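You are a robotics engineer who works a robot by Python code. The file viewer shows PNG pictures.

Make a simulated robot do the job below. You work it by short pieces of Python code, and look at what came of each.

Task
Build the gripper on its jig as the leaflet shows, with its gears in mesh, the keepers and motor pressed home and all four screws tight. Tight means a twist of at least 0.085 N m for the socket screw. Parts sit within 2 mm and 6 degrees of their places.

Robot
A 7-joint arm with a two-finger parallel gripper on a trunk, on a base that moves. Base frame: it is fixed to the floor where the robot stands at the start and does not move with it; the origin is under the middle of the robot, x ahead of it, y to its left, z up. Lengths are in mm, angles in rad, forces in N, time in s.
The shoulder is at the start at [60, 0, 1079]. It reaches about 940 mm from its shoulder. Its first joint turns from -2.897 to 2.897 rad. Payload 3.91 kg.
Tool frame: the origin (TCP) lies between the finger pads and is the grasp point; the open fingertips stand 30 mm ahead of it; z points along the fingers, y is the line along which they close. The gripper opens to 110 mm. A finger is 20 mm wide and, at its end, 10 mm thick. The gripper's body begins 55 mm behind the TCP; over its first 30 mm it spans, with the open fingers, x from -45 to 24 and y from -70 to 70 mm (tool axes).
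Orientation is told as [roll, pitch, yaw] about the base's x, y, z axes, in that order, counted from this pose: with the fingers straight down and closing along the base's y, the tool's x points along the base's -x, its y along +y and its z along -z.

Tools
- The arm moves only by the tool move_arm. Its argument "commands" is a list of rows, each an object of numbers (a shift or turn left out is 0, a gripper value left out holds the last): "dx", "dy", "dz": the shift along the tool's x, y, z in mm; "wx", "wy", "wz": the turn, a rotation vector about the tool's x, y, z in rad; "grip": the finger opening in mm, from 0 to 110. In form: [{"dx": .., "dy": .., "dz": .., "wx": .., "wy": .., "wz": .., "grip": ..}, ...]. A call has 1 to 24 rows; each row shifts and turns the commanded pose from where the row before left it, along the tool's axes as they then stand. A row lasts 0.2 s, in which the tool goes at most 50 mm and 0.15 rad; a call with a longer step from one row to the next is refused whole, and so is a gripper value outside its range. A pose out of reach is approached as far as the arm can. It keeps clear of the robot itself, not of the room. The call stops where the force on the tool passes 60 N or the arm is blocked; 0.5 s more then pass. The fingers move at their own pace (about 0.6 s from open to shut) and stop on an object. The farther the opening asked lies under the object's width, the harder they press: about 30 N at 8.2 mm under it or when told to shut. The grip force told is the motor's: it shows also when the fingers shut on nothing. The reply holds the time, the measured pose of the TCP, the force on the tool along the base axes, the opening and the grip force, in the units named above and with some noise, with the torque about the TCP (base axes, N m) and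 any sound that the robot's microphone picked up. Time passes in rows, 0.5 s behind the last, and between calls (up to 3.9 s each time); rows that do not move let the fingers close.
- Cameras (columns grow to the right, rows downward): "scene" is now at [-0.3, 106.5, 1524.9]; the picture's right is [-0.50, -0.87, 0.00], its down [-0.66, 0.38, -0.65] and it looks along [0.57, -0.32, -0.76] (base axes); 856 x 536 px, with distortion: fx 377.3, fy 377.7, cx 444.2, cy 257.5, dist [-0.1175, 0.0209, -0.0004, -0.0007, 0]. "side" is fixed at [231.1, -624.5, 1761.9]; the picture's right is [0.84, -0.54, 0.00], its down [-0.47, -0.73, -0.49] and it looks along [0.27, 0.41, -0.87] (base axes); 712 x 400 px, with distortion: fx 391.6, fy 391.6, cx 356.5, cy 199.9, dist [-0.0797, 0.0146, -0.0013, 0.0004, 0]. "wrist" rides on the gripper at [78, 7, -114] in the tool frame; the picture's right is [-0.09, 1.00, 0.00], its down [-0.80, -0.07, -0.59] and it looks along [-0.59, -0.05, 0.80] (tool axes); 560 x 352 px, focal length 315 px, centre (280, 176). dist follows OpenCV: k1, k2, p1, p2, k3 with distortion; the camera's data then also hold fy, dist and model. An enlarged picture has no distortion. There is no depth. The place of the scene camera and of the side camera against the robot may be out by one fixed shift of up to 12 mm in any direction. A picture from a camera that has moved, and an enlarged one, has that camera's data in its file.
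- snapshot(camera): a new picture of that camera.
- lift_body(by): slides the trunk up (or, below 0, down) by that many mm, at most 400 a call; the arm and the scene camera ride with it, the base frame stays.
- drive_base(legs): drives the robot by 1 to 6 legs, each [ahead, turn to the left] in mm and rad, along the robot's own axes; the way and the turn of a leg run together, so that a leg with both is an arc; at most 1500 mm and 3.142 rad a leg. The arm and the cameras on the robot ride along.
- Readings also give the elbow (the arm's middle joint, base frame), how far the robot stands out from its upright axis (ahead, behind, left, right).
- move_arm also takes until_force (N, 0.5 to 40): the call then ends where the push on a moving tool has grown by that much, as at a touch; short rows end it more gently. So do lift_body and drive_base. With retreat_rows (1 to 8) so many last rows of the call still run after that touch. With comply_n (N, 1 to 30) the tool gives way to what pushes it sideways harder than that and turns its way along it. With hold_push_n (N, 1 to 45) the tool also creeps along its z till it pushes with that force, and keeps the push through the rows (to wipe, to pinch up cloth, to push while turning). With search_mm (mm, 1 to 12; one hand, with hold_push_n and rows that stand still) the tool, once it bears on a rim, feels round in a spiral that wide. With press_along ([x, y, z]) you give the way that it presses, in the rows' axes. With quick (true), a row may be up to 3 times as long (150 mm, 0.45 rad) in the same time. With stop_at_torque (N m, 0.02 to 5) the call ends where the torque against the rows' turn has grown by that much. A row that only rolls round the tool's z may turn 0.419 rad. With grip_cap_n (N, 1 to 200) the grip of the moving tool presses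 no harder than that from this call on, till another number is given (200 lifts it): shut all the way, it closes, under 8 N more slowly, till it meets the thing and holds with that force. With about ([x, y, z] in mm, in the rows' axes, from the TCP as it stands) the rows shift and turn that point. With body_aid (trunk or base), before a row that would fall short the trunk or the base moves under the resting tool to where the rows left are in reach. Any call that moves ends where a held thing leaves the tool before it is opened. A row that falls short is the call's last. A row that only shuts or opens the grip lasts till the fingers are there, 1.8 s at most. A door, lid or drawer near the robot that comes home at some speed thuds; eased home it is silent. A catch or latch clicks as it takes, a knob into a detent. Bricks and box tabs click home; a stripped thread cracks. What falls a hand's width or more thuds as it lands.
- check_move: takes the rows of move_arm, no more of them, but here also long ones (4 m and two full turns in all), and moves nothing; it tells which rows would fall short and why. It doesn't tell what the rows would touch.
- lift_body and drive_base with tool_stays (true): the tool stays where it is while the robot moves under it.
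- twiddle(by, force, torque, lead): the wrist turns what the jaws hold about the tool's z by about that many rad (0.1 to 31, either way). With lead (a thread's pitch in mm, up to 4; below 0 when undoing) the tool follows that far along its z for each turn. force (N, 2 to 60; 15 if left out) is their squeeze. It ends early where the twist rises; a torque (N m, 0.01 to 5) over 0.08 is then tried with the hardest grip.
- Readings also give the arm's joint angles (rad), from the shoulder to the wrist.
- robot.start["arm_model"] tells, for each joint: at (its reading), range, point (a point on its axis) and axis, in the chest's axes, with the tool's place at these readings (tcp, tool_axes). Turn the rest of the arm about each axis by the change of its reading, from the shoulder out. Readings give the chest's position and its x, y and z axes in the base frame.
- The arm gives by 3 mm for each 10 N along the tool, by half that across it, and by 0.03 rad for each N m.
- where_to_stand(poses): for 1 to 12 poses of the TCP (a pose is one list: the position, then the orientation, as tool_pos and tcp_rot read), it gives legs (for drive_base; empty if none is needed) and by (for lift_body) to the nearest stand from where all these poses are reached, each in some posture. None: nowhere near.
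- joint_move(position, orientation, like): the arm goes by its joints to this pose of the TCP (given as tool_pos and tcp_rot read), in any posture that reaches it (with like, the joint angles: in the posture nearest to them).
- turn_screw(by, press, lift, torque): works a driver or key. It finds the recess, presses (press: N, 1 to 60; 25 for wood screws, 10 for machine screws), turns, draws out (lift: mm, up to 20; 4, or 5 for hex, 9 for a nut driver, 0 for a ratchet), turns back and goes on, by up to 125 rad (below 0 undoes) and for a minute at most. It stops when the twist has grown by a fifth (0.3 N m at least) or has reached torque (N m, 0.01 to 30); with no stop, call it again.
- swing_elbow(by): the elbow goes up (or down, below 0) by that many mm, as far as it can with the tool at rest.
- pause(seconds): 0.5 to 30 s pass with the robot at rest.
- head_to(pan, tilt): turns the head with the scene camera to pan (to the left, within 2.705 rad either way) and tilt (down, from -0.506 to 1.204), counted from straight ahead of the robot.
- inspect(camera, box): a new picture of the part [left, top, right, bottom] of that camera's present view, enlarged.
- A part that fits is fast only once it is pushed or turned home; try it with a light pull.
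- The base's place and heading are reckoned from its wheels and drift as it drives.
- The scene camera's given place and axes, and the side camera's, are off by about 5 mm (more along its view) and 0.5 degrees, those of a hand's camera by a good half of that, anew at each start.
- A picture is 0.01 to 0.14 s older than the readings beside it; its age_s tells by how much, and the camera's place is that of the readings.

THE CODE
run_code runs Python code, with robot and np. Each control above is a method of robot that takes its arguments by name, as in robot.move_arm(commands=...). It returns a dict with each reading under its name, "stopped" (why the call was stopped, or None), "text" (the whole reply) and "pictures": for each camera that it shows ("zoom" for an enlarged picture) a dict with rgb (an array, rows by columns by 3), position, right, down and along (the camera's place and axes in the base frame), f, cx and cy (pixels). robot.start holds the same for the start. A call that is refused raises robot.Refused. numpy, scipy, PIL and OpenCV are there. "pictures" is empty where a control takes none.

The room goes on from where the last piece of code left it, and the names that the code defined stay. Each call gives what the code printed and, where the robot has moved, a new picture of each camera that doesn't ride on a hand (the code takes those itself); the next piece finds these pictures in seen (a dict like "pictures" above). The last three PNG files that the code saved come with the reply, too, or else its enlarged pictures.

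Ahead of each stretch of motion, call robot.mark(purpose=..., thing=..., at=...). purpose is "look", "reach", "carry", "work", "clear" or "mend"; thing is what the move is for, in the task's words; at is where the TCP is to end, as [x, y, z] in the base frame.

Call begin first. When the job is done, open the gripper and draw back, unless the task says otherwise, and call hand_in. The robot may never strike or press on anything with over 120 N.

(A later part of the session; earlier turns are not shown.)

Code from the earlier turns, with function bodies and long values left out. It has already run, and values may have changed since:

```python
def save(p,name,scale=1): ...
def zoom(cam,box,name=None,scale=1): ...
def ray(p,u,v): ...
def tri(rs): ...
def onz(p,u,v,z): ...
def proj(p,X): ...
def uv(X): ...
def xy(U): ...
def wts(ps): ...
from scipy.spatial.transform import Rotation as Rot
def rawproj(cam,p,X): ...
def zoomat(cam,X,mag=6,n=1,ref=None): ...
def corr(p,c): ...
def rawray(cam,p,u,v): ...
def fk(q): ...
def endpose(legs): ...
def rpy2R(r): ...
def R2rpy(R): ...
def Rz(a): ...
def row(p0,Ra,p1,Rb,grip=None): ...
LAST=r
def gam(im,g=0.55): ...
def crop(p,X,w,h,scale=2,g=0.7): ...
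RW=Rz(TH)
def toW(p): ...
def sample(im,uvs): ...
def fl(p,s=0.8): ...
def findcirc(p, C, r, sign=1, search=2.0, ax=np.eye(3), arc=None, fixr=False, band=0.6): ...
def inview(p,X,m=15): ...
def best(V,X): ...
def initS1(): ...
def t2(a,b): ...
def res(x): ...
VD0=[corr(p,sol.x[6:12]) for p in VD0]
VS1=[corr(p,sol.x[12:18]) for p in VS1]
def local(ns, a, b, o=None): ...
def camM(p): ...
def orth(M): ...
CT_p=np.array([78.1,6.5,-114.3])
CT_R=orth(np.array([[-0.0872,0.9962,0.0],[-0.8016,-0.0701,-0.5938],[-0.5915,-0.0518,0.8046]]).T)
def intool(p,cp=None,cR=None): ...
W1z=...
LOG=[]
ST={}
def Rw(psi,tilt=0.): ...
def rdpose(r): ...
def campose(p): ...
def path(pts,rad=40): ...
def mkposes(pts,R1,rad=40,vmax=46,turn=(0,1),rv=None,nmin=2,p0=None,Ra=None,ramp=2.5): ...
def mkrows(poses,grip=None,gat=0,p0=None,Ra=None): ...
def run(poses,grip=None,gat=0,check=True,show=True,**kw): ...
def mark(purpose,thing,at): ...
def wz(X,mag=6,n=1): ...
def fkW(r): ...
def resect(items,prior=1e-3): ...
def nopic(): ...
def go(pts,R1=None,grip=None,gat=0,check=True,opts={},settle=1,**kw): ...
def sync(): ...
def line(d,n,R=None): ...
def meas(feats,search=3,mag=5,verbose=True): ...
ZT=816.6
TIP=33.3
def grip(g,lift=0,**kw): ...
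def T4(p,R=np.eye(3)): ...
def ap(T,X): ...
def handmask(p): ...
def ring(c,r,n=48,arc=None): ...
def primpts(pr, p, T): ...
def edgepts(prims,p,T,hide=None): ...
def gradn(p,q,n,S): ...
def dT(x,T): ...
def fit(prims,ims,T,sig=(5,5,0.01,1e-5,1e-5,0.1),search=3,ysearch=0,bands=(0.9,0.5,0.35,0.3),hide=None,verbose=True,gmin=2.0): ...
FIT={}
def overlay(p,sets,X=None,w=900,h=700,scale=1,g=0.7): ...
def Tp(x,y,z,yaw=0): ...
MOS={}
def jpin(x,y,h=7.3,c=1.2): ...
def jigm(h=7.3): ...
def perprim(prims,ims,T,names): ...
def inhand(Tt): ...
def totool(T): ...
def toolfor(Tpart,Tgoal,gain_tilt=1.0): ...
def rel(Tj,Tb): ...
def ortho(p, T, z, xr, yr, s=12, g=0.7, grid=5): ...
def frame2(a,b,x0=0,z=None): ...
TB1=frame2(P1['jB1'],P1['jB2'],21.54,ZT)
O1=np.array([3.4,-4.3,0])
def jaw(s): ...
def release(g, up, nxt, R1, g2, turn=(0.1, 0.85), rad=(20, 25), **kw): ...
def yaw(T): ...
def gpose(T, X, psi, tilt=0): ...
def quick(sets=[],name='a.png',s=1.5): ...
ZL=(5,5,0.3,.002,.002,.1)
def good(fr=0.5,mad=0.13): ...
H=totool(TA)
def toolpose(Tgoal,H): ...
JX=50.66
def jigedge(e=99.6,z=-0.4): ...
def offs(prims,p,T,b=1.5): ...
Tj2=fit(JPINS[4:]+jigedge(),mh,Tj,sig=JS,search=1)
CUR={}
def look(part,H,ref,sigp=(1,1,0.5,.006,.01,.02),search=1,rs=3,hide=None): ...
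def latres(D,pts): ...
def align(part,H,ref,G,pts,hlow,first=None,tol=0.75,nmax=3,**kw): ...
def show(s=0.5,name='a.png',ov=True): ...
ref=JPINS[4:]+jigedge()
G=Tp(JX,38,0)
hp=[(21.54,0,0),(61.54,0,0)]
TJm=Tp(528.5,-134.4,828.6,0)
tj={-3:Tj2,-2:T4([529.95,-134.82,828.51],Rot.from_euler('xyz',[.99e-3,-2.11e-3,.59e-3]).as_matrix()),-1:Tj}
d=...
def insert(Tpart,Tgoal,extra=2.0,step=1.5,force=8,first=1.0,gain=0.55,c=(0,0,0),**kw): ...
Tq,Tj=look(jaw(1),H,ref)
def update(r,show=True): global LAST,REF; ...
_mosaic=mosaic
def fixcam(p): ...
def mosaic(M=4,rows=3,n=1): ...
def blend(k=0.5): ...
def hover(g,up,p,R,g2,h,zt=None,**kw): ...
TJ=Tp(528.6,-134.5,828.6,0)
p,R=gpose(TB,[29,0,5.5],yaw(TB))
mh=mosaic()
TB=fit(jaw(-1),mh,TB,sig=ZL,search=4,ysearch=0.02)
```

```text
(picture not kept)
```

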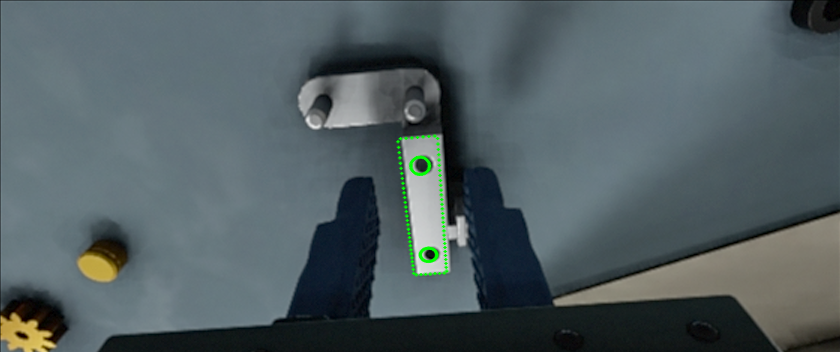

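```python
def pick(part,T,X,psi,gclose,wrange,tilt=0,g=None,vmax=15,sig2=(5,5,0.5,.006,.01,.1),fr=0.45,mad=0.15,ys=0.02):
    blend(0.6);p,R=gpose(T,X,psi,tilt)
    r=go([p],R,vmax=vmax,grip=g)
    mh=CUR['m']=mosaic();T=fit(part,mh,T,sig=(5,5,0.3,.002,.002,sig2[5]),search=2,ysearch=ys,verbose=False);good(fr,mad)
    e=ST['R'].T@(ap(T,X)-ST['p'])-[-0.8,0,TIP];print('  grasp point off by',e);assert abs(e[1])<3.5
    r=grip(gclose);assert wrange[0]<r['opening']<wrange[1]
    mh=CUR['m']=mosaic();T=fit(part,mh,T,sig=sig2,search=2,ysearch=ys);good(fr,mad);return totool(T)
def carry(H,Tgoal,h,up=50,zt=None,dpsi=None,turn=(0.06,0.88),via=[],**kw):
    p,R=toolpose(Tgoal,H);zt=max(ST['cp'][2]+up,p[2]+h+25) if zt is None else zt
    w=R2rpy(R)[2]-R2rpy(ST['cR'])[2] if dpsi is None else dpsi
    return go([np.r_[ST['cp'][:2],min(zt,ST['cp'][2]+up+30)]]+via+[np.r_[p[:2],zt],p+[0,0,h]],R,rad=[20]+[40]*len(via)+[15],turn=turn,rv=[0,0,w],**kw)
def align(part,H,ref,G,pts,hlow,tol=0.9,nmax=3,**kw):
    for i in range(nmax):
        Tq,Tj=look(part,H,ref,**kw);D=rel(Tj@G,Tq);e=latres(D,pts)
        if e<tol and D[2,3]<hlow+4.5 or i==nmax-1: break
        p,R=toolfor(Tq,Tj@G@Tp(0,0,hlow))
        if i>0:
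            w=Rot.from_matrix(R@ST['R'].T).as_rotvec()*[0,0,1];Rd=Rot.from_rotvec(w).as_matrix();R=Rd@ST['R']
            c=np.mean(pts,0);p=ap(Tj@G@Tp(0,0,min(hlow,D[2,3])),c)+Rd@(ST['p']-ap(Tq,c))
        if i==0: blend(0.6)
        else: sync();p=ST['p']+(p-ST['p'])*0.7
        go([p],R,vmax=10,nmin=2,check=False)
    print('  rest %.2f'%e);return Tq,Tj,e
H=pick(jaw(-1),TB,[29,0,5.5],yaw(TB),2,(11,16))
G=Tp(JX,-38,0);mark('carry','right jaw',toolpose(TJ@G,H)[0])
r=carry(H,TJ@G,13)
ref=jigedge()
Tq,Tj,e=align(jaw(-1),H,ref,G,hp,9.5,nmax=2);show()
```

```text
t41.6 p=[793.   32.7 854.3] rpy=[0.001, 0.001, -1.89] F=[-0.3  0.3  0. ] T=[ 0.01 -0.02  0.03] open 29.6 gf 0 | err [-0.  -1.3 -0.8] [ 0. -1.  0.]
  grasp point off by [ 1.63 -0.24 -0.66]
t42.2 p=[793.4  32.7 854.4] rpy=[0.002, 0.001, -1.89] F=[ 0.1  0.2 -0.4] T=[ 0.02 -0.01  0.  ] open 13.5 gf 30 | err [ 0.5 -1.2 -0.7] [ 0. -2. -0.]
  fit [802.69  60.89 816.33] rpy [0.0027, -0.0006, -1.8917] n 99/104 mad 0.038 sd [0.2  0.22 0.41 3.96 8.66 1.41]
t46.1 p=[ 611.  -173.5  881.1] rpy=[0.001, -0.002, 0.003] F=[ 1.  -0.8  0.2] T=[ 0.   -0.01 -0.01] open 13.5 gf 30 | err [ 2.1 -1.3  1.4] [ 2. -3.  1.]
  part 102/104 0.04 slip [ 0.12 -0.04 -0.17] | jig 67/75 0.02 [ 527.96 -134.72  828.82] [-0.62 -1.93  0.65]
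  rel [ 2.77 -1.08 14.14] rot mrad [ 2.4  -1.35  0.89]
t46.7 p=[ 607.9 -173.2  875.1] rpy=[0.002, -0.0, 0.001] F=[-0.7 -1.8 -0.4] T=[-0.01  0.02 -0.02] open 13.5 gf 30 | err [-0.5 -0.8 -1.3] [ 3.  0. -1.]
  part 104/104 0.04 slip [ 0.1  -0.08 -0.15] | jig 65/73 0.01 [ 527.43 -135.05  827.84] [-0.72 -0.99  0.37]
  rel [ 0.11 -0.33  9.16] rot mrad [ 3.72 -0.84  0.36]
  rest 0.34
at 47 s; pictures: scene, side, n.png, a.png
```

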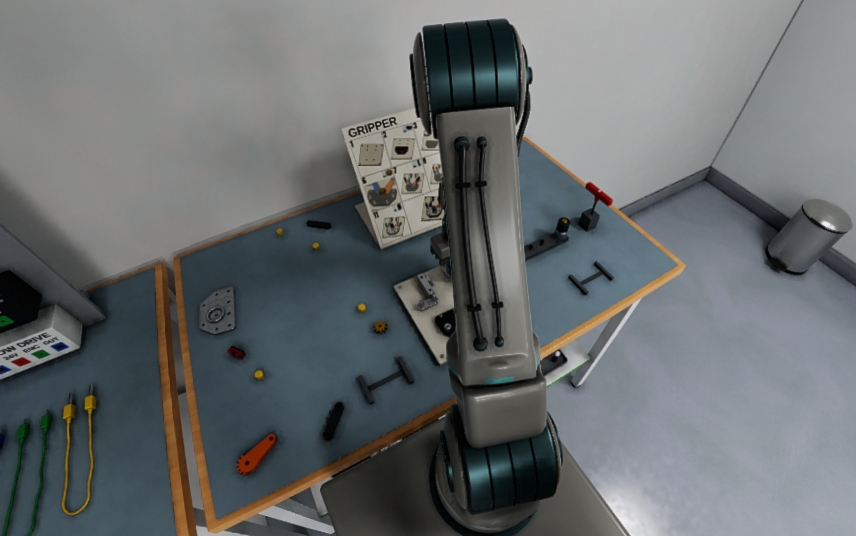

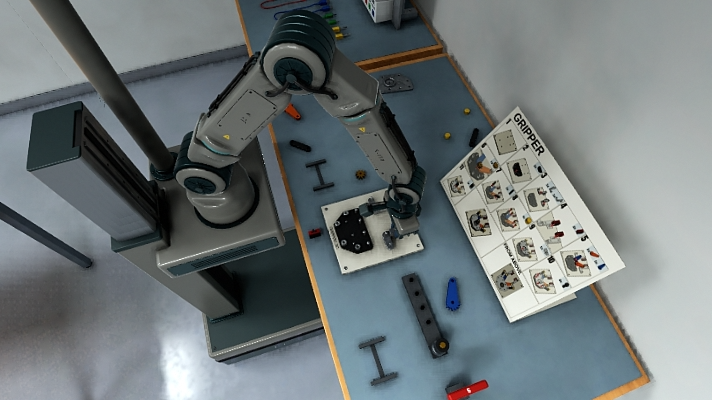

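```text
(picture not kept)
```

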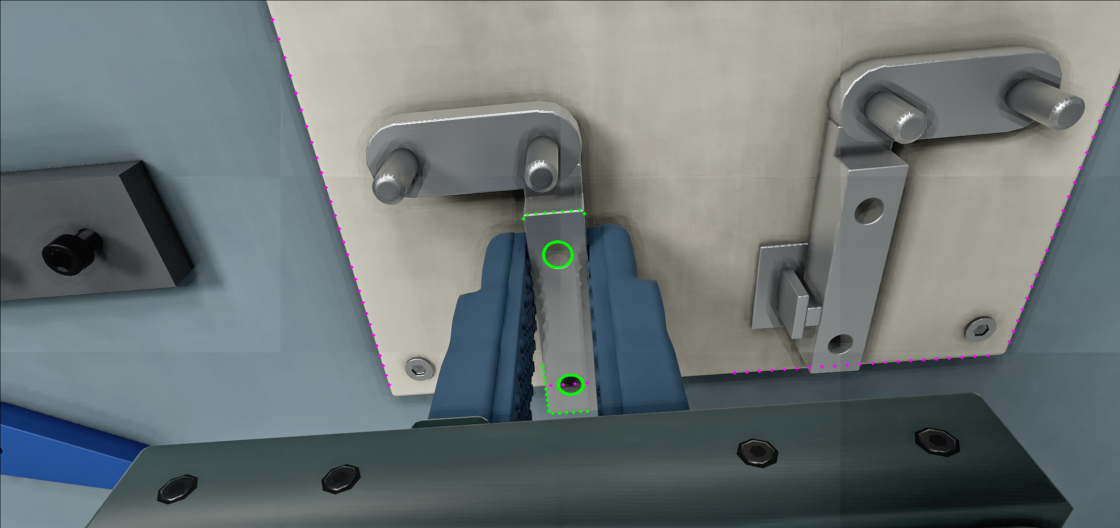

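```python
r=insert(Tq,Tj@G,c=(40,0,0),extra=1.5)
Tq,Tj=look(jaw(-1),H,ref);D=rel(Tj@G,Tq);mh=MOS['jaws']=CUR['m'];TjJ=Tj
TL=fit(jaw(1),mh,Tj@Tp(JX,38,0),sig=(1,1,0.05,.0005,.0005,.02),search=1);rel(Tj@Tp(JX,38,0),TL)
save(np.hstack([ortho(mh,TL,18,(25,80),(-30,12),13),ortho(mh,TL,2,(25,80),(-30,12),13)]),'a.png')
# pad shape: the pad's top seen from three places
TPn=Tp(407,-110,ZT,0)
pw=corr(W1z[6],np.r_[-1.8,2.1,0,0,0,0])
save(np.hstack([ortho(MOS['base_h'],TPn,17,(-20,20),(-12,18),17),ortho(pw,TPn,17,(-20,20),(-12,18),17)]),'b.png')
```

```text
t48.6 p=[ 607.9 -172.6  867. ] rpy=[0.001, -0.001, 0.001] F=[0.5 1.2 1.8] T=[ 0.02  0.07 -0.01] open 13.5 gf 30 | err [0.1 0.4 2.6] [-1. -1.  0.]
   goal z 865.89 now 866.95
  part 103/104 0.04 slip [ 0.05 -0.08 -0.06] | jig 62/71 0.01 [ 528.31 -134.85  828.64] [-0.59 -1.22  0.8 ]
  rel [-0.71 -0.01  0.13] rot mrad [ 3.03 -1.21  0.1 ]
  fit [578.61 -97.17 828.66] rpy [-0.0007, -0.0011, 0.0019] n 151/154 mad 0.052 sd [0.04 0.05 0.05 0.5  0.47 1.08]
  rel [-0.32 -0.36 -0.01] rot mrad [-0.06  0.13  1.07]
at 49 s; pictures: scene, side, n.png, a.png, b.png
```

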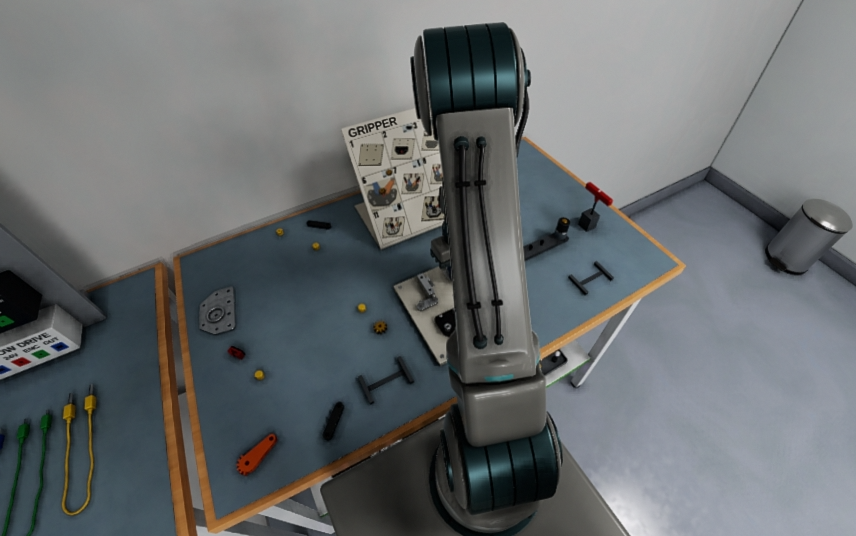

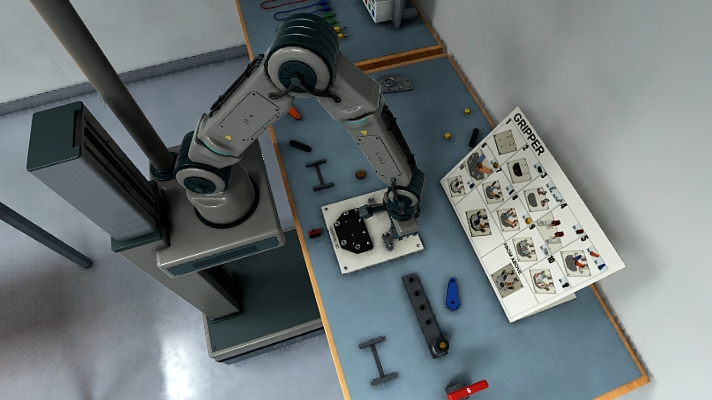

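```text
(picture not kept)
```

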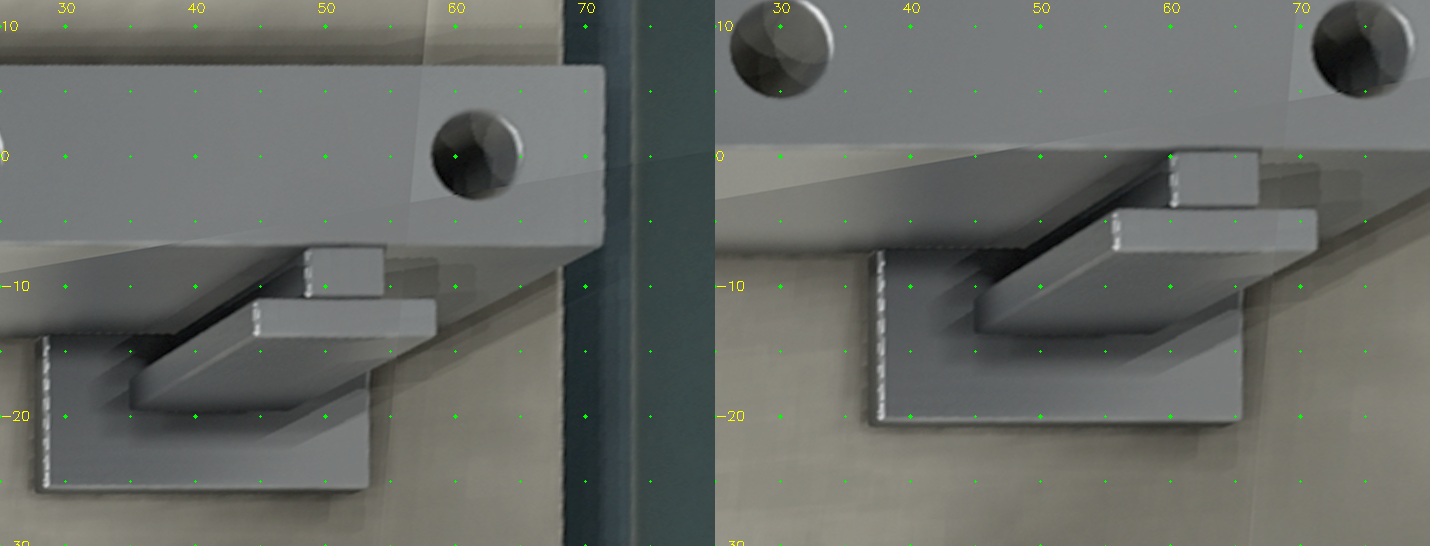

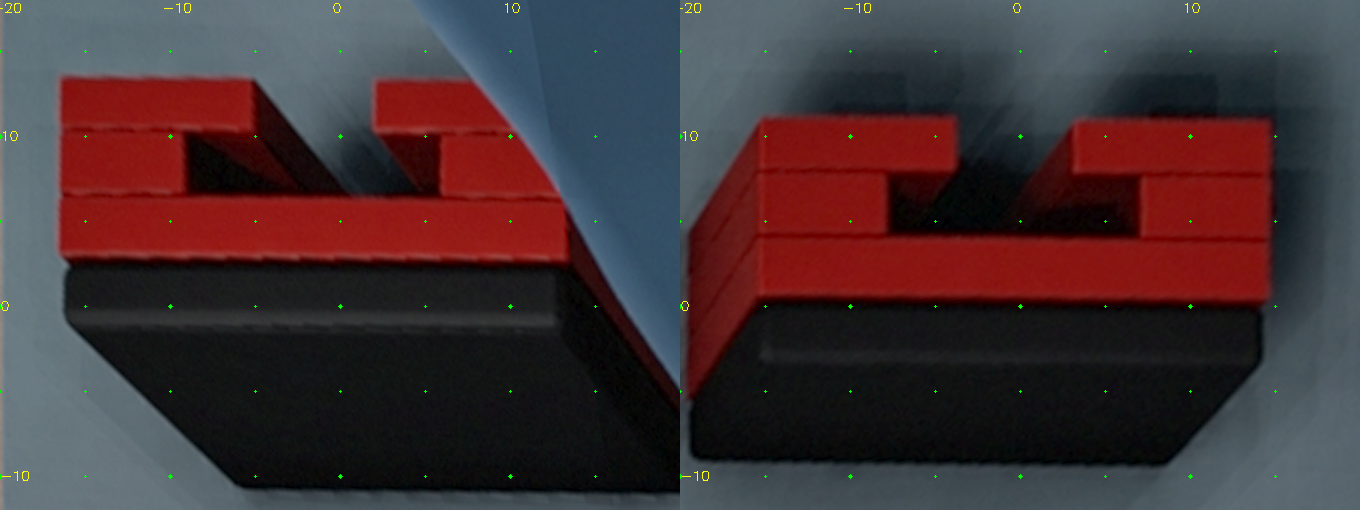

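```python
def padm(h=16):
    o=[(-15,-10.6),(15,-10.6),(15,0),(3.4,0),(3.4,-3.2),(7.4,-3.2),(7.4,-7),(-7.4,-7),(-7.4,-3.2),(-3.4,-3.2),(-3.4,0),(-15,0),(-15,-10.6)]
    return [('poly',[(x,y,h) for x,y in o],0.7,0)]
m0=MOS['base_h']
TPn=fit(padm(),m0,Tp(405.2,-96.5,ZT,0),sig=(5,5,3,.002,.002,.1),search=2,ysearch=0.03,gmin=5)
for h in (14,15,16,17): print(h,offs([('poly',[(-13,-14.6,16-h),(13,-14.6,16-h)],1,1)],m0,TPn))
# left pad from the fixed views
best_=None
for a in np.arange(0,6.28,0.15):
    T=Tp(661,324,ZT,a)@Tp(0,5.5,0)
    try: T=fit(padm(),[VS1[6],VD0[6]],T,sig=(5,5,0.2,.002,.002,.1),search=5,bands=(0.9,0.5),verbose=False,gmin=6)
    except Exception: continue
    sc=(abs(FIT['e'])<0.25).sum()
    if best_ is None or sc>best_[0]:best_=(sc,T)
TPl1=best_[1];print(best_[0],TPl1[:3,3],yaw(TPl1))
save(np.hstack([overlay(m0,[(padm(),TPn)],TPn[:3,3]+[0,-7,10],600,450,2),overlay(VS1[6],[(padm(),TPl1)],ap(TPl1,[0,-7,10]),600,450,5)]),'a.png')
ST['cp']=ST['p']+[0,-0.3,-2.2]
mark('reach','near pad',[407,-108,853])
r=release(26,50,[[520,-140,925]],Rw(-0.9),44,rad=[20],turn=(0.2,1))
r=update(robot.lift_body(by=-215,tool_stays=True));print(r['joint angles'],r['trunk travel left (down, up)'])
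```

```text
fit [405.23 -96.3  817.13] rpy [0.0003, -0.0002, -0.0079] n 88/88 mad 0.023 sd [0.51 0.54 0.79 1.97 1.99 4.27]
14 [(1.5, 23, 15)]
15 [(1.25, 23, 40)]
16 [(0.7, 23, 41)]
17 [(0.15, 23, 41)]
193 [657.23 332.78 818.4 ] 0.709182351250528
t51.5 p=[ 520.  -139.7  925.5] rpy=[0.003, -0.004, -0.894] F=[ 0.   0.6 -0.6] T=[ 0.04  0.01 -0.01] open 43.5 gf 0 | err [-0.   0.3  0.5] [-1. -4.  6.]
t55.1 p=[ 519.6 -140.   926.7] rpy=[0.001, -0.004, -0.902] F=[1.3 0.6 0.3] T=[ 0.01  0.02 -0.02] open 43.5 gf 0 | err [-0.4  0.   1.7] [-2. -3. -2.]
[-0.099, -0.099, -0.538, 2.096, -0.056, 1.126, 0.501] [-309.0, 301.0]
at 55 s; pictures: scene, side, a.png
```

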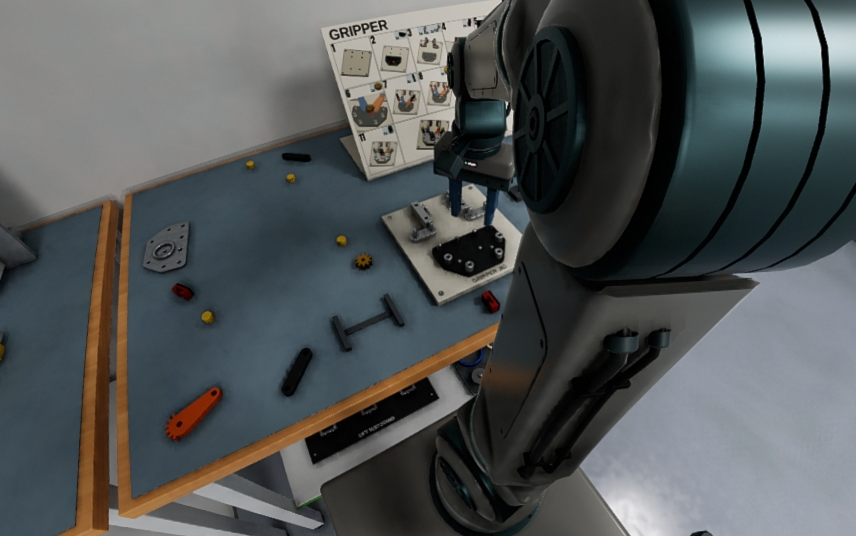

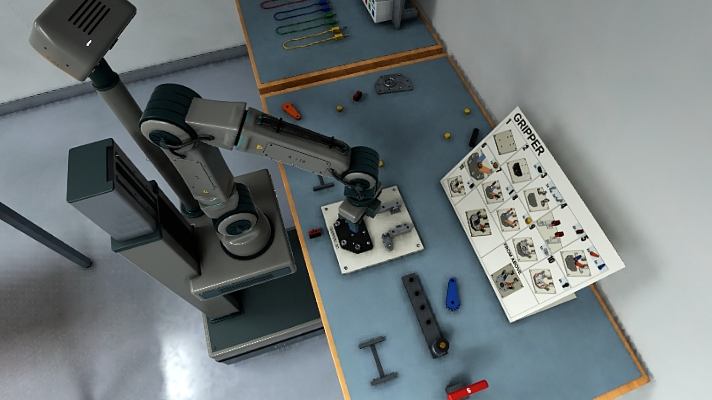

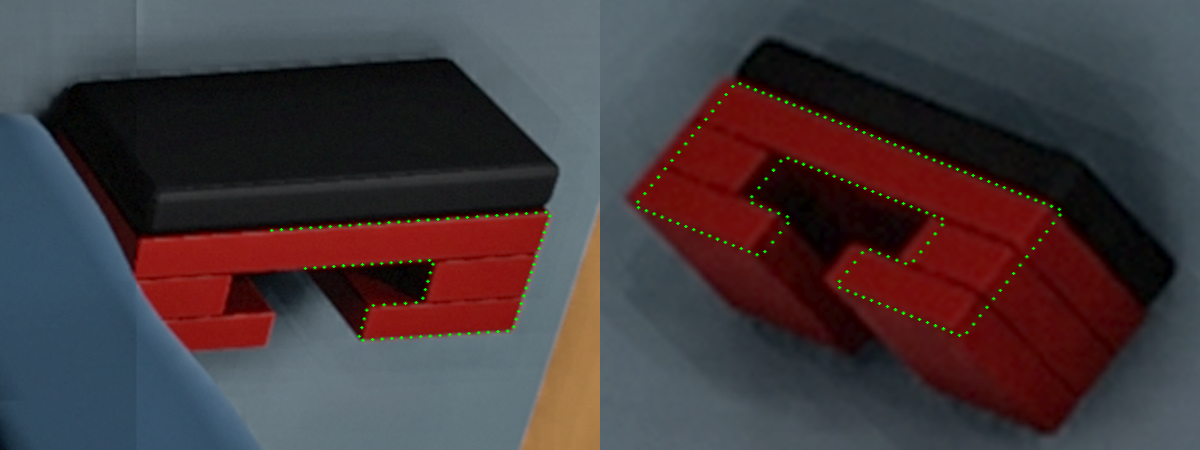

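```python
PAD=padm(18)
TPn=fit(PAD,m0,Tp(406.5,-97.5,ZT,0),sig=(5,5,0.3,.002,.002,.1),search=2,ysearch=0.03,gmin=5)
GPAD=[0,-11.6,3]
p,R=gpose(TPn,GPAD,yaw(TPn)-np.pi/2)
r=go([[p[0],p[1],912],p+[0,0,24]],R,rad=18,turn=(0,0.85))
mh=mosaic();TPn=fit(PAD,mh,TPn,sig=(5,5,3,.002,.002,.1),search=3,ysearch=0.03,gmin=4)
for h in (17,18,19): print(h,offs([('poly',[(13,0,18-h),(4,0,18-h)],1,0),('poly',[(-4,0,18-h),(-13,0,18-h)],1,0)],mh,TPn))
save(overlay(mh,[(PAD,TPn)],TPn[:3,3]+[0,-7,10],1000,600,1.6),'a.png')
```

```text
fit [406.1  -97.22 816.48] rpy [-0.0003, -0.0003, -0.0059] n 86/86 mad 0.025 sd [0.19 0.2  0.28 1.94 1.99 4.1 ]
t57.3 p=[ 406.4 -107.   877.5] rpy=[0.003, -0.003, -1.572] F=[0.1 0.2 0.1] T=[-0.01  0.01 -0.01] open 43.5 gf 0 | err [0.4 1.  0.7] [-3. -3.  5.]
  fit [ 405.85 -100.25  815.63] rpy [0.0005, -0.0003, -0.0087] n 153/153 mad 0.062 sd [0.04 0.15 0.3  1.97 1.99 2.71]
17 [(-0.9, 9, 4), (-0.6, 9, 4)]
18 [(-1.4, 9, 4), (-0.95, 9, 5)]
19 [(-0.4, 9, 4), (1.5, 9, 5)]
at 57 s; pictures: scene, side, n.png, a.png
```

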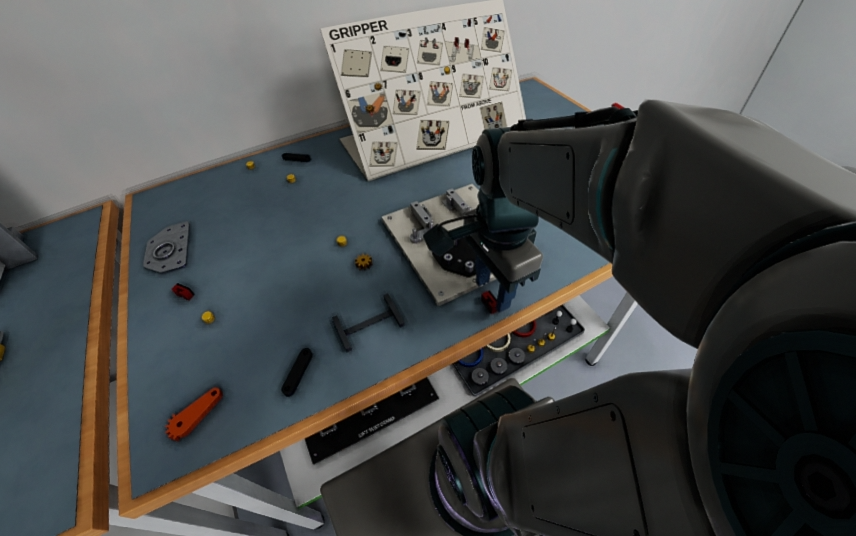

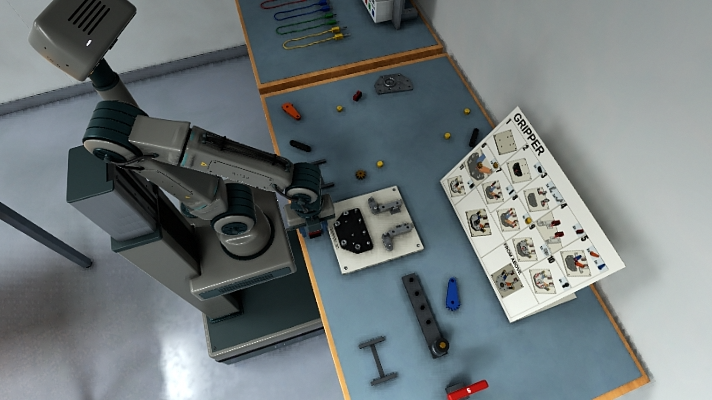

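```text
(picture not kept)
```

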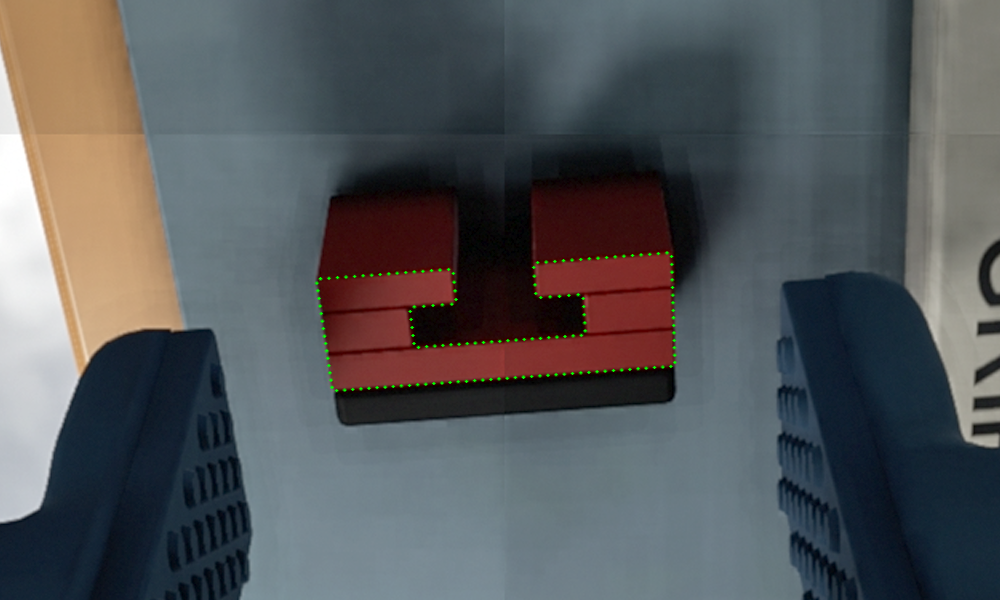

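```python
TPn=fit(PAD,mh,Tp(405.85,-100,816.2,-0.008),sig=ZL,search=1,gmin=4)
H=pick(PAD,TPn,GPAD,yaw(TPn)-np.pi/2,18,(27,32),g=38,sig2=(5,5,1,.003,.003,.1));print(H)
GL=Tp(JX-0.3,38-0.3,0)@Tp(51.5,-7.4,2)
mark('carry','near pad',toolpose(TJ@GL,H)[0])
r=carry(H,TJ@GL,22,up=60)
mh=CUR['m']=mosaic();Tq=fit(PAD,mh,inhand(H),sig=(1,1,0.5,.003,.003,.02),search=1,gmin=4)
Tl=fit(jaw(1),mh,TJ@Tp(JX-0.3,38-0.3,0),sig=(5,5,1,.002,.002,.005),search=4)
for h in (17,17.5,18): print(h,offs([('poly',[(14,0,18-h),(4,0,18-h)],1,0),('poly',[(-4,0,18-h),(-14,0,18-h)],1,0)],mh,Tq))
rel(Tl@Tp(51.5,-7.4,2),Tq)
save(overlay(mh,[(PAD,Tq),(jaw(1),Tl)],Tq[:3,3]+[0,3,0],1200,800,1.3),'a.png')
```

```text
fit [ 405.86 -100.08  815.95] rpy [0.0009, -0.0001, -0.0087] n 153/153 mad 0.067 sd [0.04 0.11 0.21 1.96 1.98 2.8 ]
t58.5 p=[ 405.4 -110.9  852.9] rpy=[0.001, -0.003, -1.581] F=[-0.6  0.4  0.2] T=[ 0.01 -0.01 -0.03] open 37.5 gf 0 | err [-0.4 -0.1  0.6] [-3. -1. -1.]
  grasp point off by [-0.35 -0.46  0.74]
t59.1 p=[ 405.7 -110.5  852.7] rpy=[0.001, -0.003, -1.58] F=[ 0.6  0.4 -0.4] T=[ 0.04  0.02 -0.04] open 29.3 gf 30 | err [-0.1  0.4  0.5] [-3. -1. -0.]
  fit [ 405.48 -100.36  816.34] rpy [0.002, -0.0001, -0.014] n 108/109 mad 0.071 sd [0.08 0.33 0.56 2.93 2.99 3.74]
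[[-0.    1.   -0.01 10.26]
 [ 1.    0.    0.   -0.35]
 [ 0.   -0.01 -1.   36.36]
 [ 0.    0.    0.    1.  ]]
t61.3 p=[ 629.1 -115.2  891.5] rpy=[0.003, -0.008, -1.564] F=[0.6 0.1 1. ] T=[-0.01  0.01  0.  ] open 29.3 gf 30 | err [-1.7 -0.9  2.4] [-3. -2.  2.]
  fit [ 628.84 -105.42  854.66] rpy [-0.001, -0.0017, 0.005] n 107/109 mad 0.069 sd [0.07 0.24 0.4  2.89 2.98 3.87]
  fit [578.39 -98.19 828.71] rpy [0.0002, -0.0002, -0.0035] n 126/154 mad 0.062 sd [0.04 0.1  0.18 1.97 1.95 1.41]
17 [(0.35, 10, 86), (0.32, 10, 107)]
17.5 [(0.15, 10, 87), (0.1, 10, 106)]
18 [(-0.07, 10, 87), (-0.1, 10, 107)]
  rel [-1.02  0.35 23.94] rot mrad [-1.18 -1.56  8.53]
at 61 s; pictures: scene, side, n.png, a.png
```

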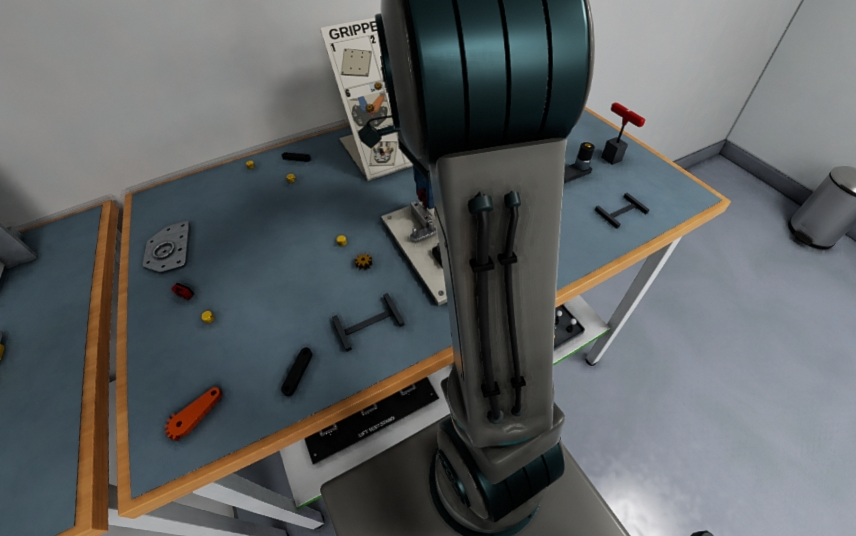

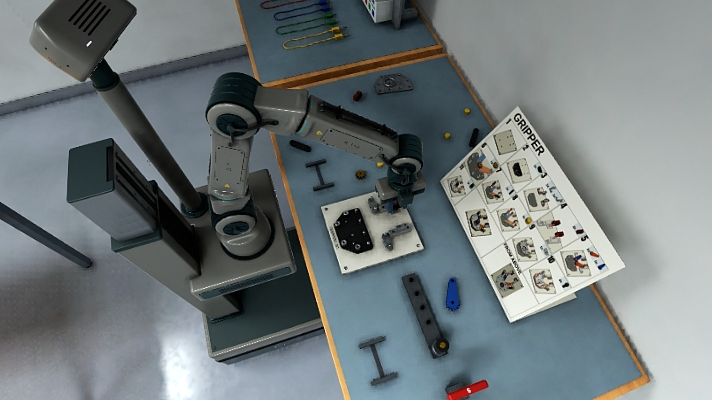

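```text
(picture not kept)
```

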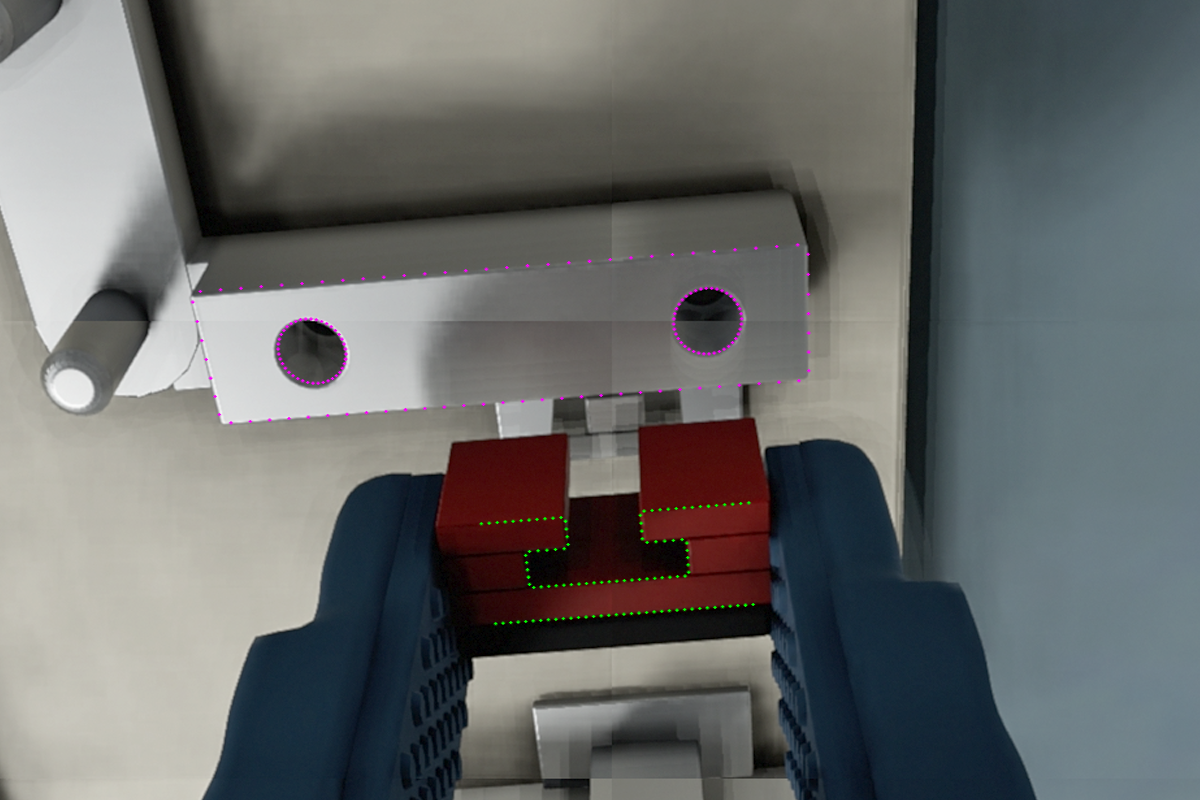

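```python
PADH=padm(17.9)+[('poly',[(14.3,0,0),(3.9,0,0)],0.6,0),('poly',[(-3.9,0,0),(-14.3,0,0)],0.6,0),('poly',[(3.4,0,0.5),(3.4,0,6)],0.8,0),('poly',[(-3.4,0,6),(-3.4,0,0.5)],0.8,0)]
def lookpad(s):
    mh=CUR['m']=mosaic(n=1);Tq=fit(PADH,mh,inhand(H),sig=(1,1,0.4,.003,.003,.01),search=1,gmin=4,verbose=False);good()
    Tl=fit(jaw(s),mh,TJ@Tp(JX-0.3,s*38,0),sig=(5,5,1,.002,.002,.003),search=4,verbose=False);good()
    Gp=Tl@Tp(51.5,-7.4*s,2,0 if s>0 else np.pi);D=rel(Gp,Tq);print('   slip',totool(Tq)[:3,3]-H[:3,3],'jaw',Tl[:3,3]);CUR.update(Tq=Tq,Tj=Tl,part=PADH,ref=jaw(s));return Tq,Gp,D
Tq=fit(PADH,mh,Tq,sig=(1,1,0.4,.003,.003,.01),search=0,gmin=4);H=totool(Tq);Gp=Tl@Tp(51.5,-7.4,2);rel(Gp,Tq)
p,R=toolfor(Tq,Gp@Tp(0,0,17.8));blend(0.7)
r=go([p],R,vmax=4,check=False)
Tq,Gp,D=lookpad(1)
```

```text
fit [ 628.86 -105.65  854.37] rpy [-0.0004, -0.0022, 0.0063] n 151/155 mad 0.038 sd [0.04 0.13 0.26 2.17 2.6  2.59]
  rel [-0.99  0.13 23.65] rot mrad [-0.63 -1.98  9.84]
t62.5 p=[ 629.9 -115.3  886. ] rpy=[0.003, -0.007, -1.573] F=[ 0.2 -0.   0. ] T=[-0.01 -0.02 -0.03] open 29.3 gf 30 | err [-0.2  0.   0.4] [ 0. -2.  1.]
  rel [-0.04 -0.73 18.24] rot mrad [ 1.21 -1.28 -1.04]
   slip [-0.01 -0.05  0.06] jaw [578.19 -97.57 828.67]
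at 63 s; pictures: scene, side, n.png
```

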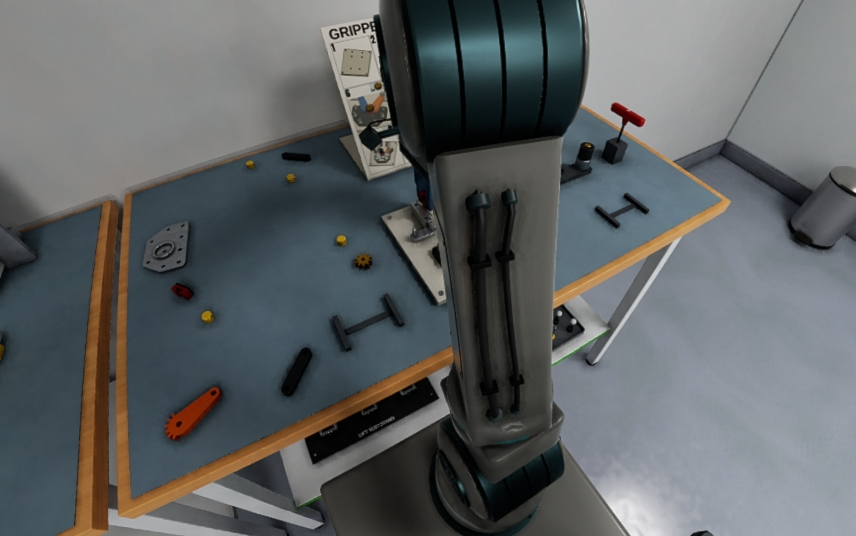

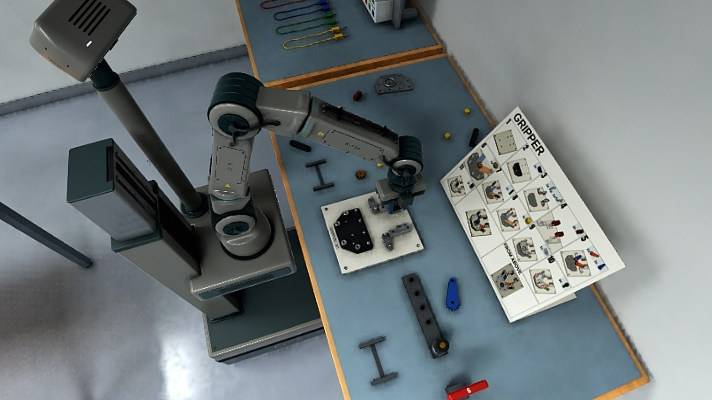

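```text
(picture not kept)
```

```python
def padin(Tq,Gp,gain=0.8,force=4):
    sync();d=(Gp[:3,3]-Tq[:3,3]);h=-d[2];p=ST['p']+d*[gain,gain,0];zs=[0.3,0.6]+list(np.arange(1.4,h-13,0.8));zs+=list(np.linspace(zs[-1],h+1.5,9)[1:])
    r=run([(p-[0,0,z],ST['R']) for z in zs],check=False,until_force=force);sync();return r
r=padin(Tq,Gp)
Tq,Gp,D=lookpad(1)
save(overlay(CUR['m'],[],Tq[:3,3]+[0,3,10],900,600,1.2),'a.png')
```

```text
t64.7 p=[ 630.8 -115.6  882.4] rpy=[0.002, -0.007, -1.573] F=[ 1.2 -0.4 -0.1] T=[ 0.01 -0.01 -0.02] open 29.3 gf 30 | err [ 0.9 -0.9 16.1] [-1.  0.  0.]
   >> ['stopped in row 8: the force on the tool changed by as much as was asked']
  rel [ 1.31 -0.62 14.34] rot mrad [-0.56 -1.43 -1.26]
   slip [-0.21 -0.    0.35] jaw [577.81 -98.31 828.68]
at 65 s; pictures: scene, side, n.png, a.png
```

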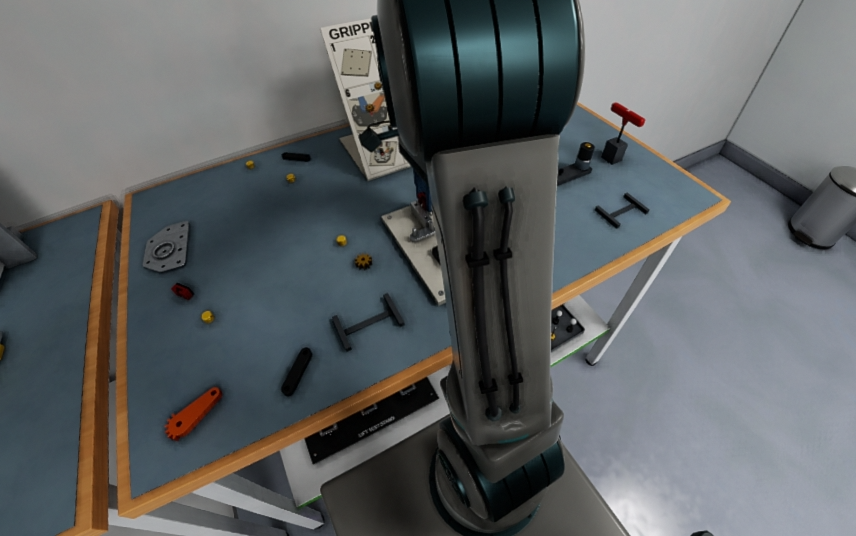

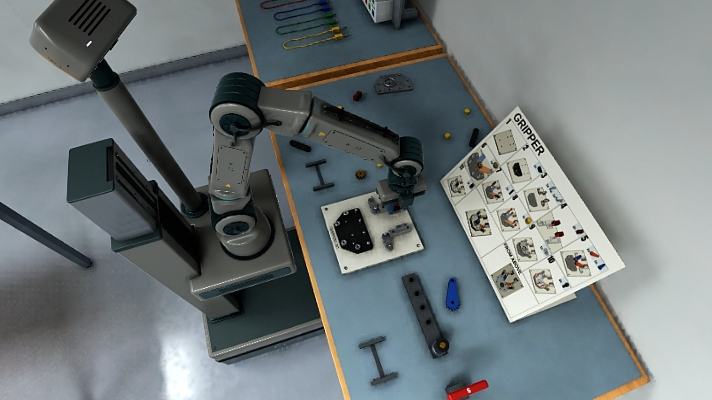

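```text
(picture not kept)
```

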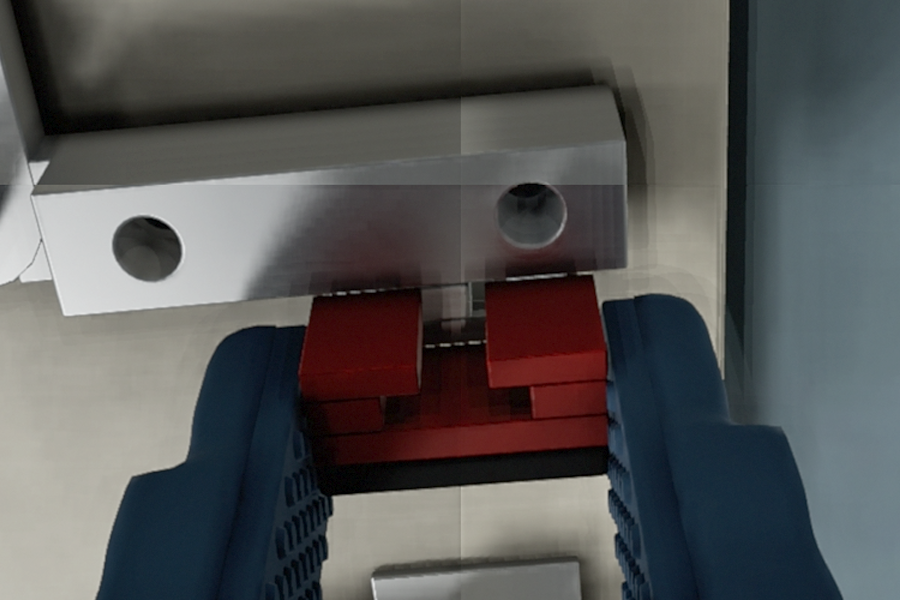

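```python
sync();d=(Gp[:3,3]-Tq[:3,3])*[1,1,0];p=ST['p'].copy()
ps=[(p+d*0.5,ST['R']),(p+d,ST['R'])]+[(p+d-[0,0,z],ST['R']) for z in [0.3,0.8,1.5,2.3,3.2]+list(np.linspace(3.2,16.5,9)[1:])]
r=run(ps,check=False,until_force=6);sync()
Tq,Gp,D=lookpad(1)
save(overlay(CUR['m'],[],Tq[:3,3]+[0,3,10],900,600,1.2),'a.png')
```

```text
t66.8 p=[ 628.6 -115.9  882.1] rpy=[0.001, -0.007, -1.574] F=[-0.4  0.2  0. ] T=[0.02 0.01 0.01] open 29.3 gf 30 | err [-1.  -0.8 16.2] [ 1.  2. -1.]
   >> ['stopped in row 8: the force on the tool changed by as much as was asked']
  rel [-0.65 -0.75 14.29] rot mrad [ 0.07  0.06 -1.71]
   slip [-0.17  0.    0.3 ] jaw [577.45 -98.33 828.46]
at 67 s; pictures: scene, side, n.png, a.png
```

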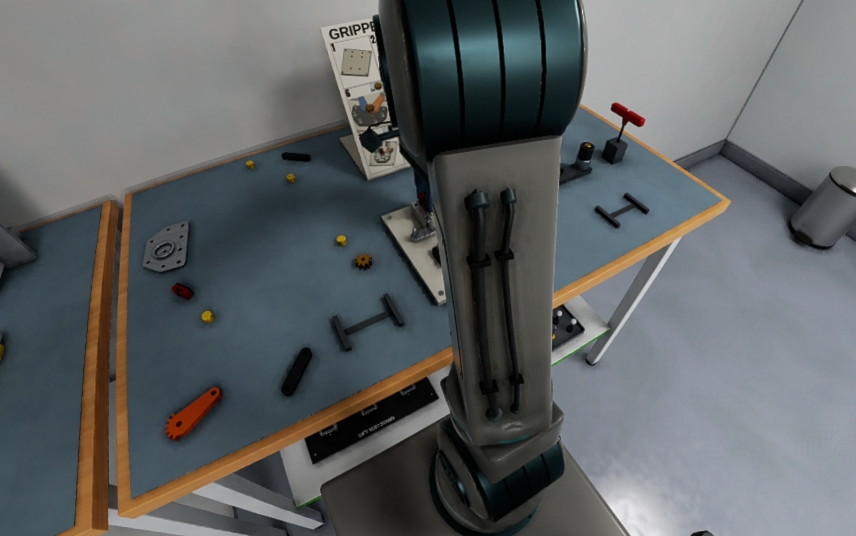

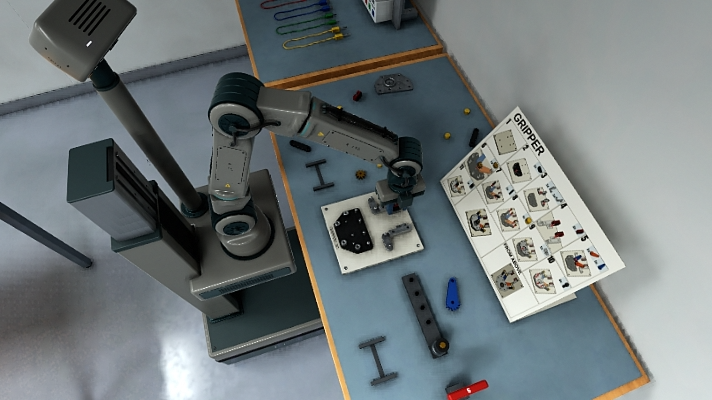

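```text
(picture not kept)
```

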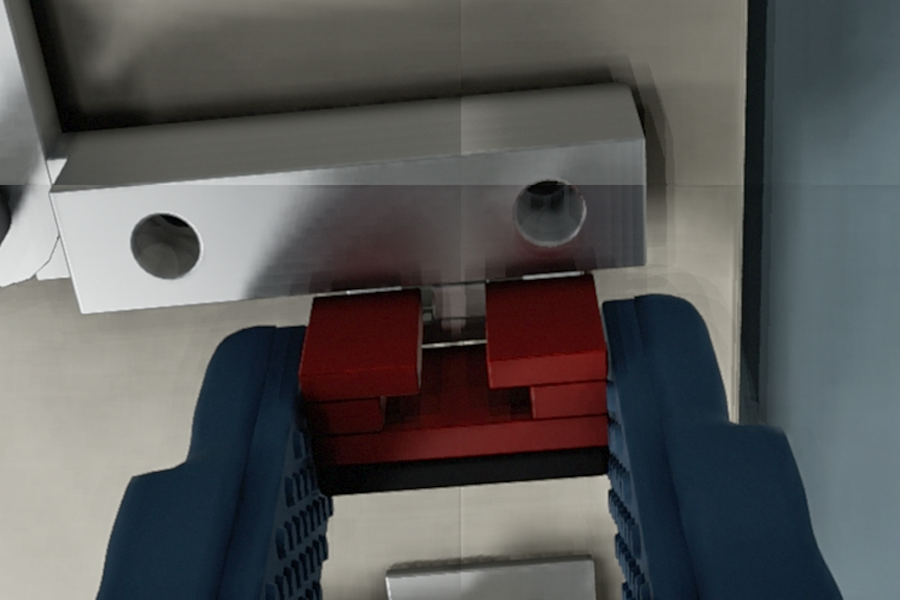

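```python
def search(push=8,mm=3,n=3,**kw):
    r=update(robot.move_arm(commands=[dict(dz=0.0)]*n,hold_push_n=push,search_mm=mm,**kw));sync();return r
r=search(8,3)
Tq,Gp,D=lookpad(1)
save(overlay(CUR['m'],[],Tq[:3,3]+[0,3,10],900,600,1.2),'a.png')
```

```text
t72.5 p=[ 629.1 -116.7  866.4] rpy=[0.0, 0.009, -1.581] F=[0.  0.3 0.8] T=[ 0.01  0.01 -0.02] open 29.3 gf 29 | err [  0.5  -0.9 -15.8] [16.  1. -7.]
   >> ['the tool went since the first touch: [-0.3, -1.1, -16.0]', 'stopped in row 3: it sank and bears again, or is held from two sides; the commanded pose is now the measured one']
  rel [-0.35 -0.85 -1.03] rot mrad [ 15.08   0.01 -13.65]
   slip [ 0.24  0.02 -0.34] jaw [577.74 -98.22 828.85]
at 73 s; pictures: scene, side, n.png, a.png
```

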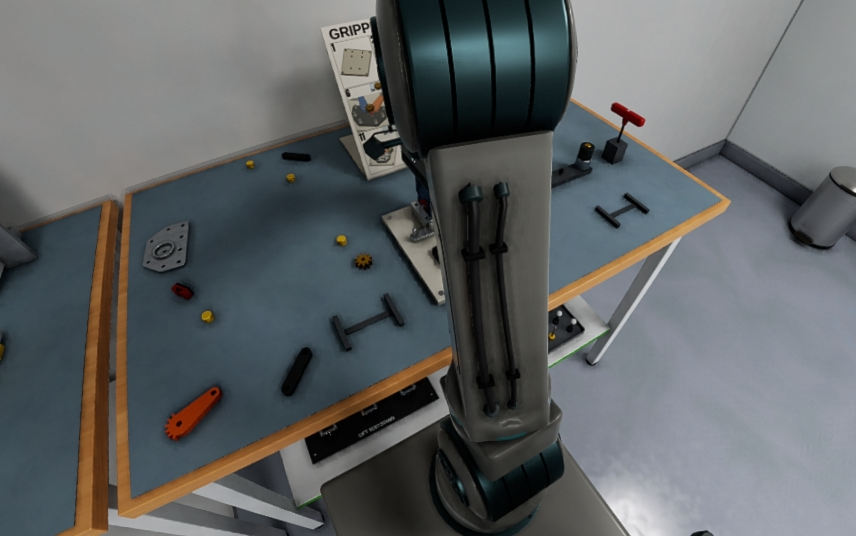

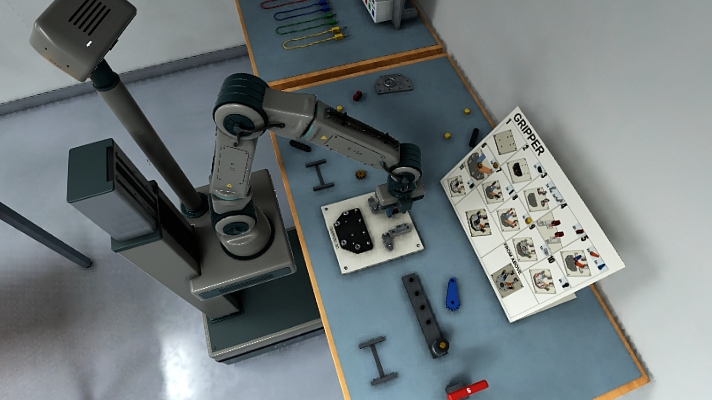

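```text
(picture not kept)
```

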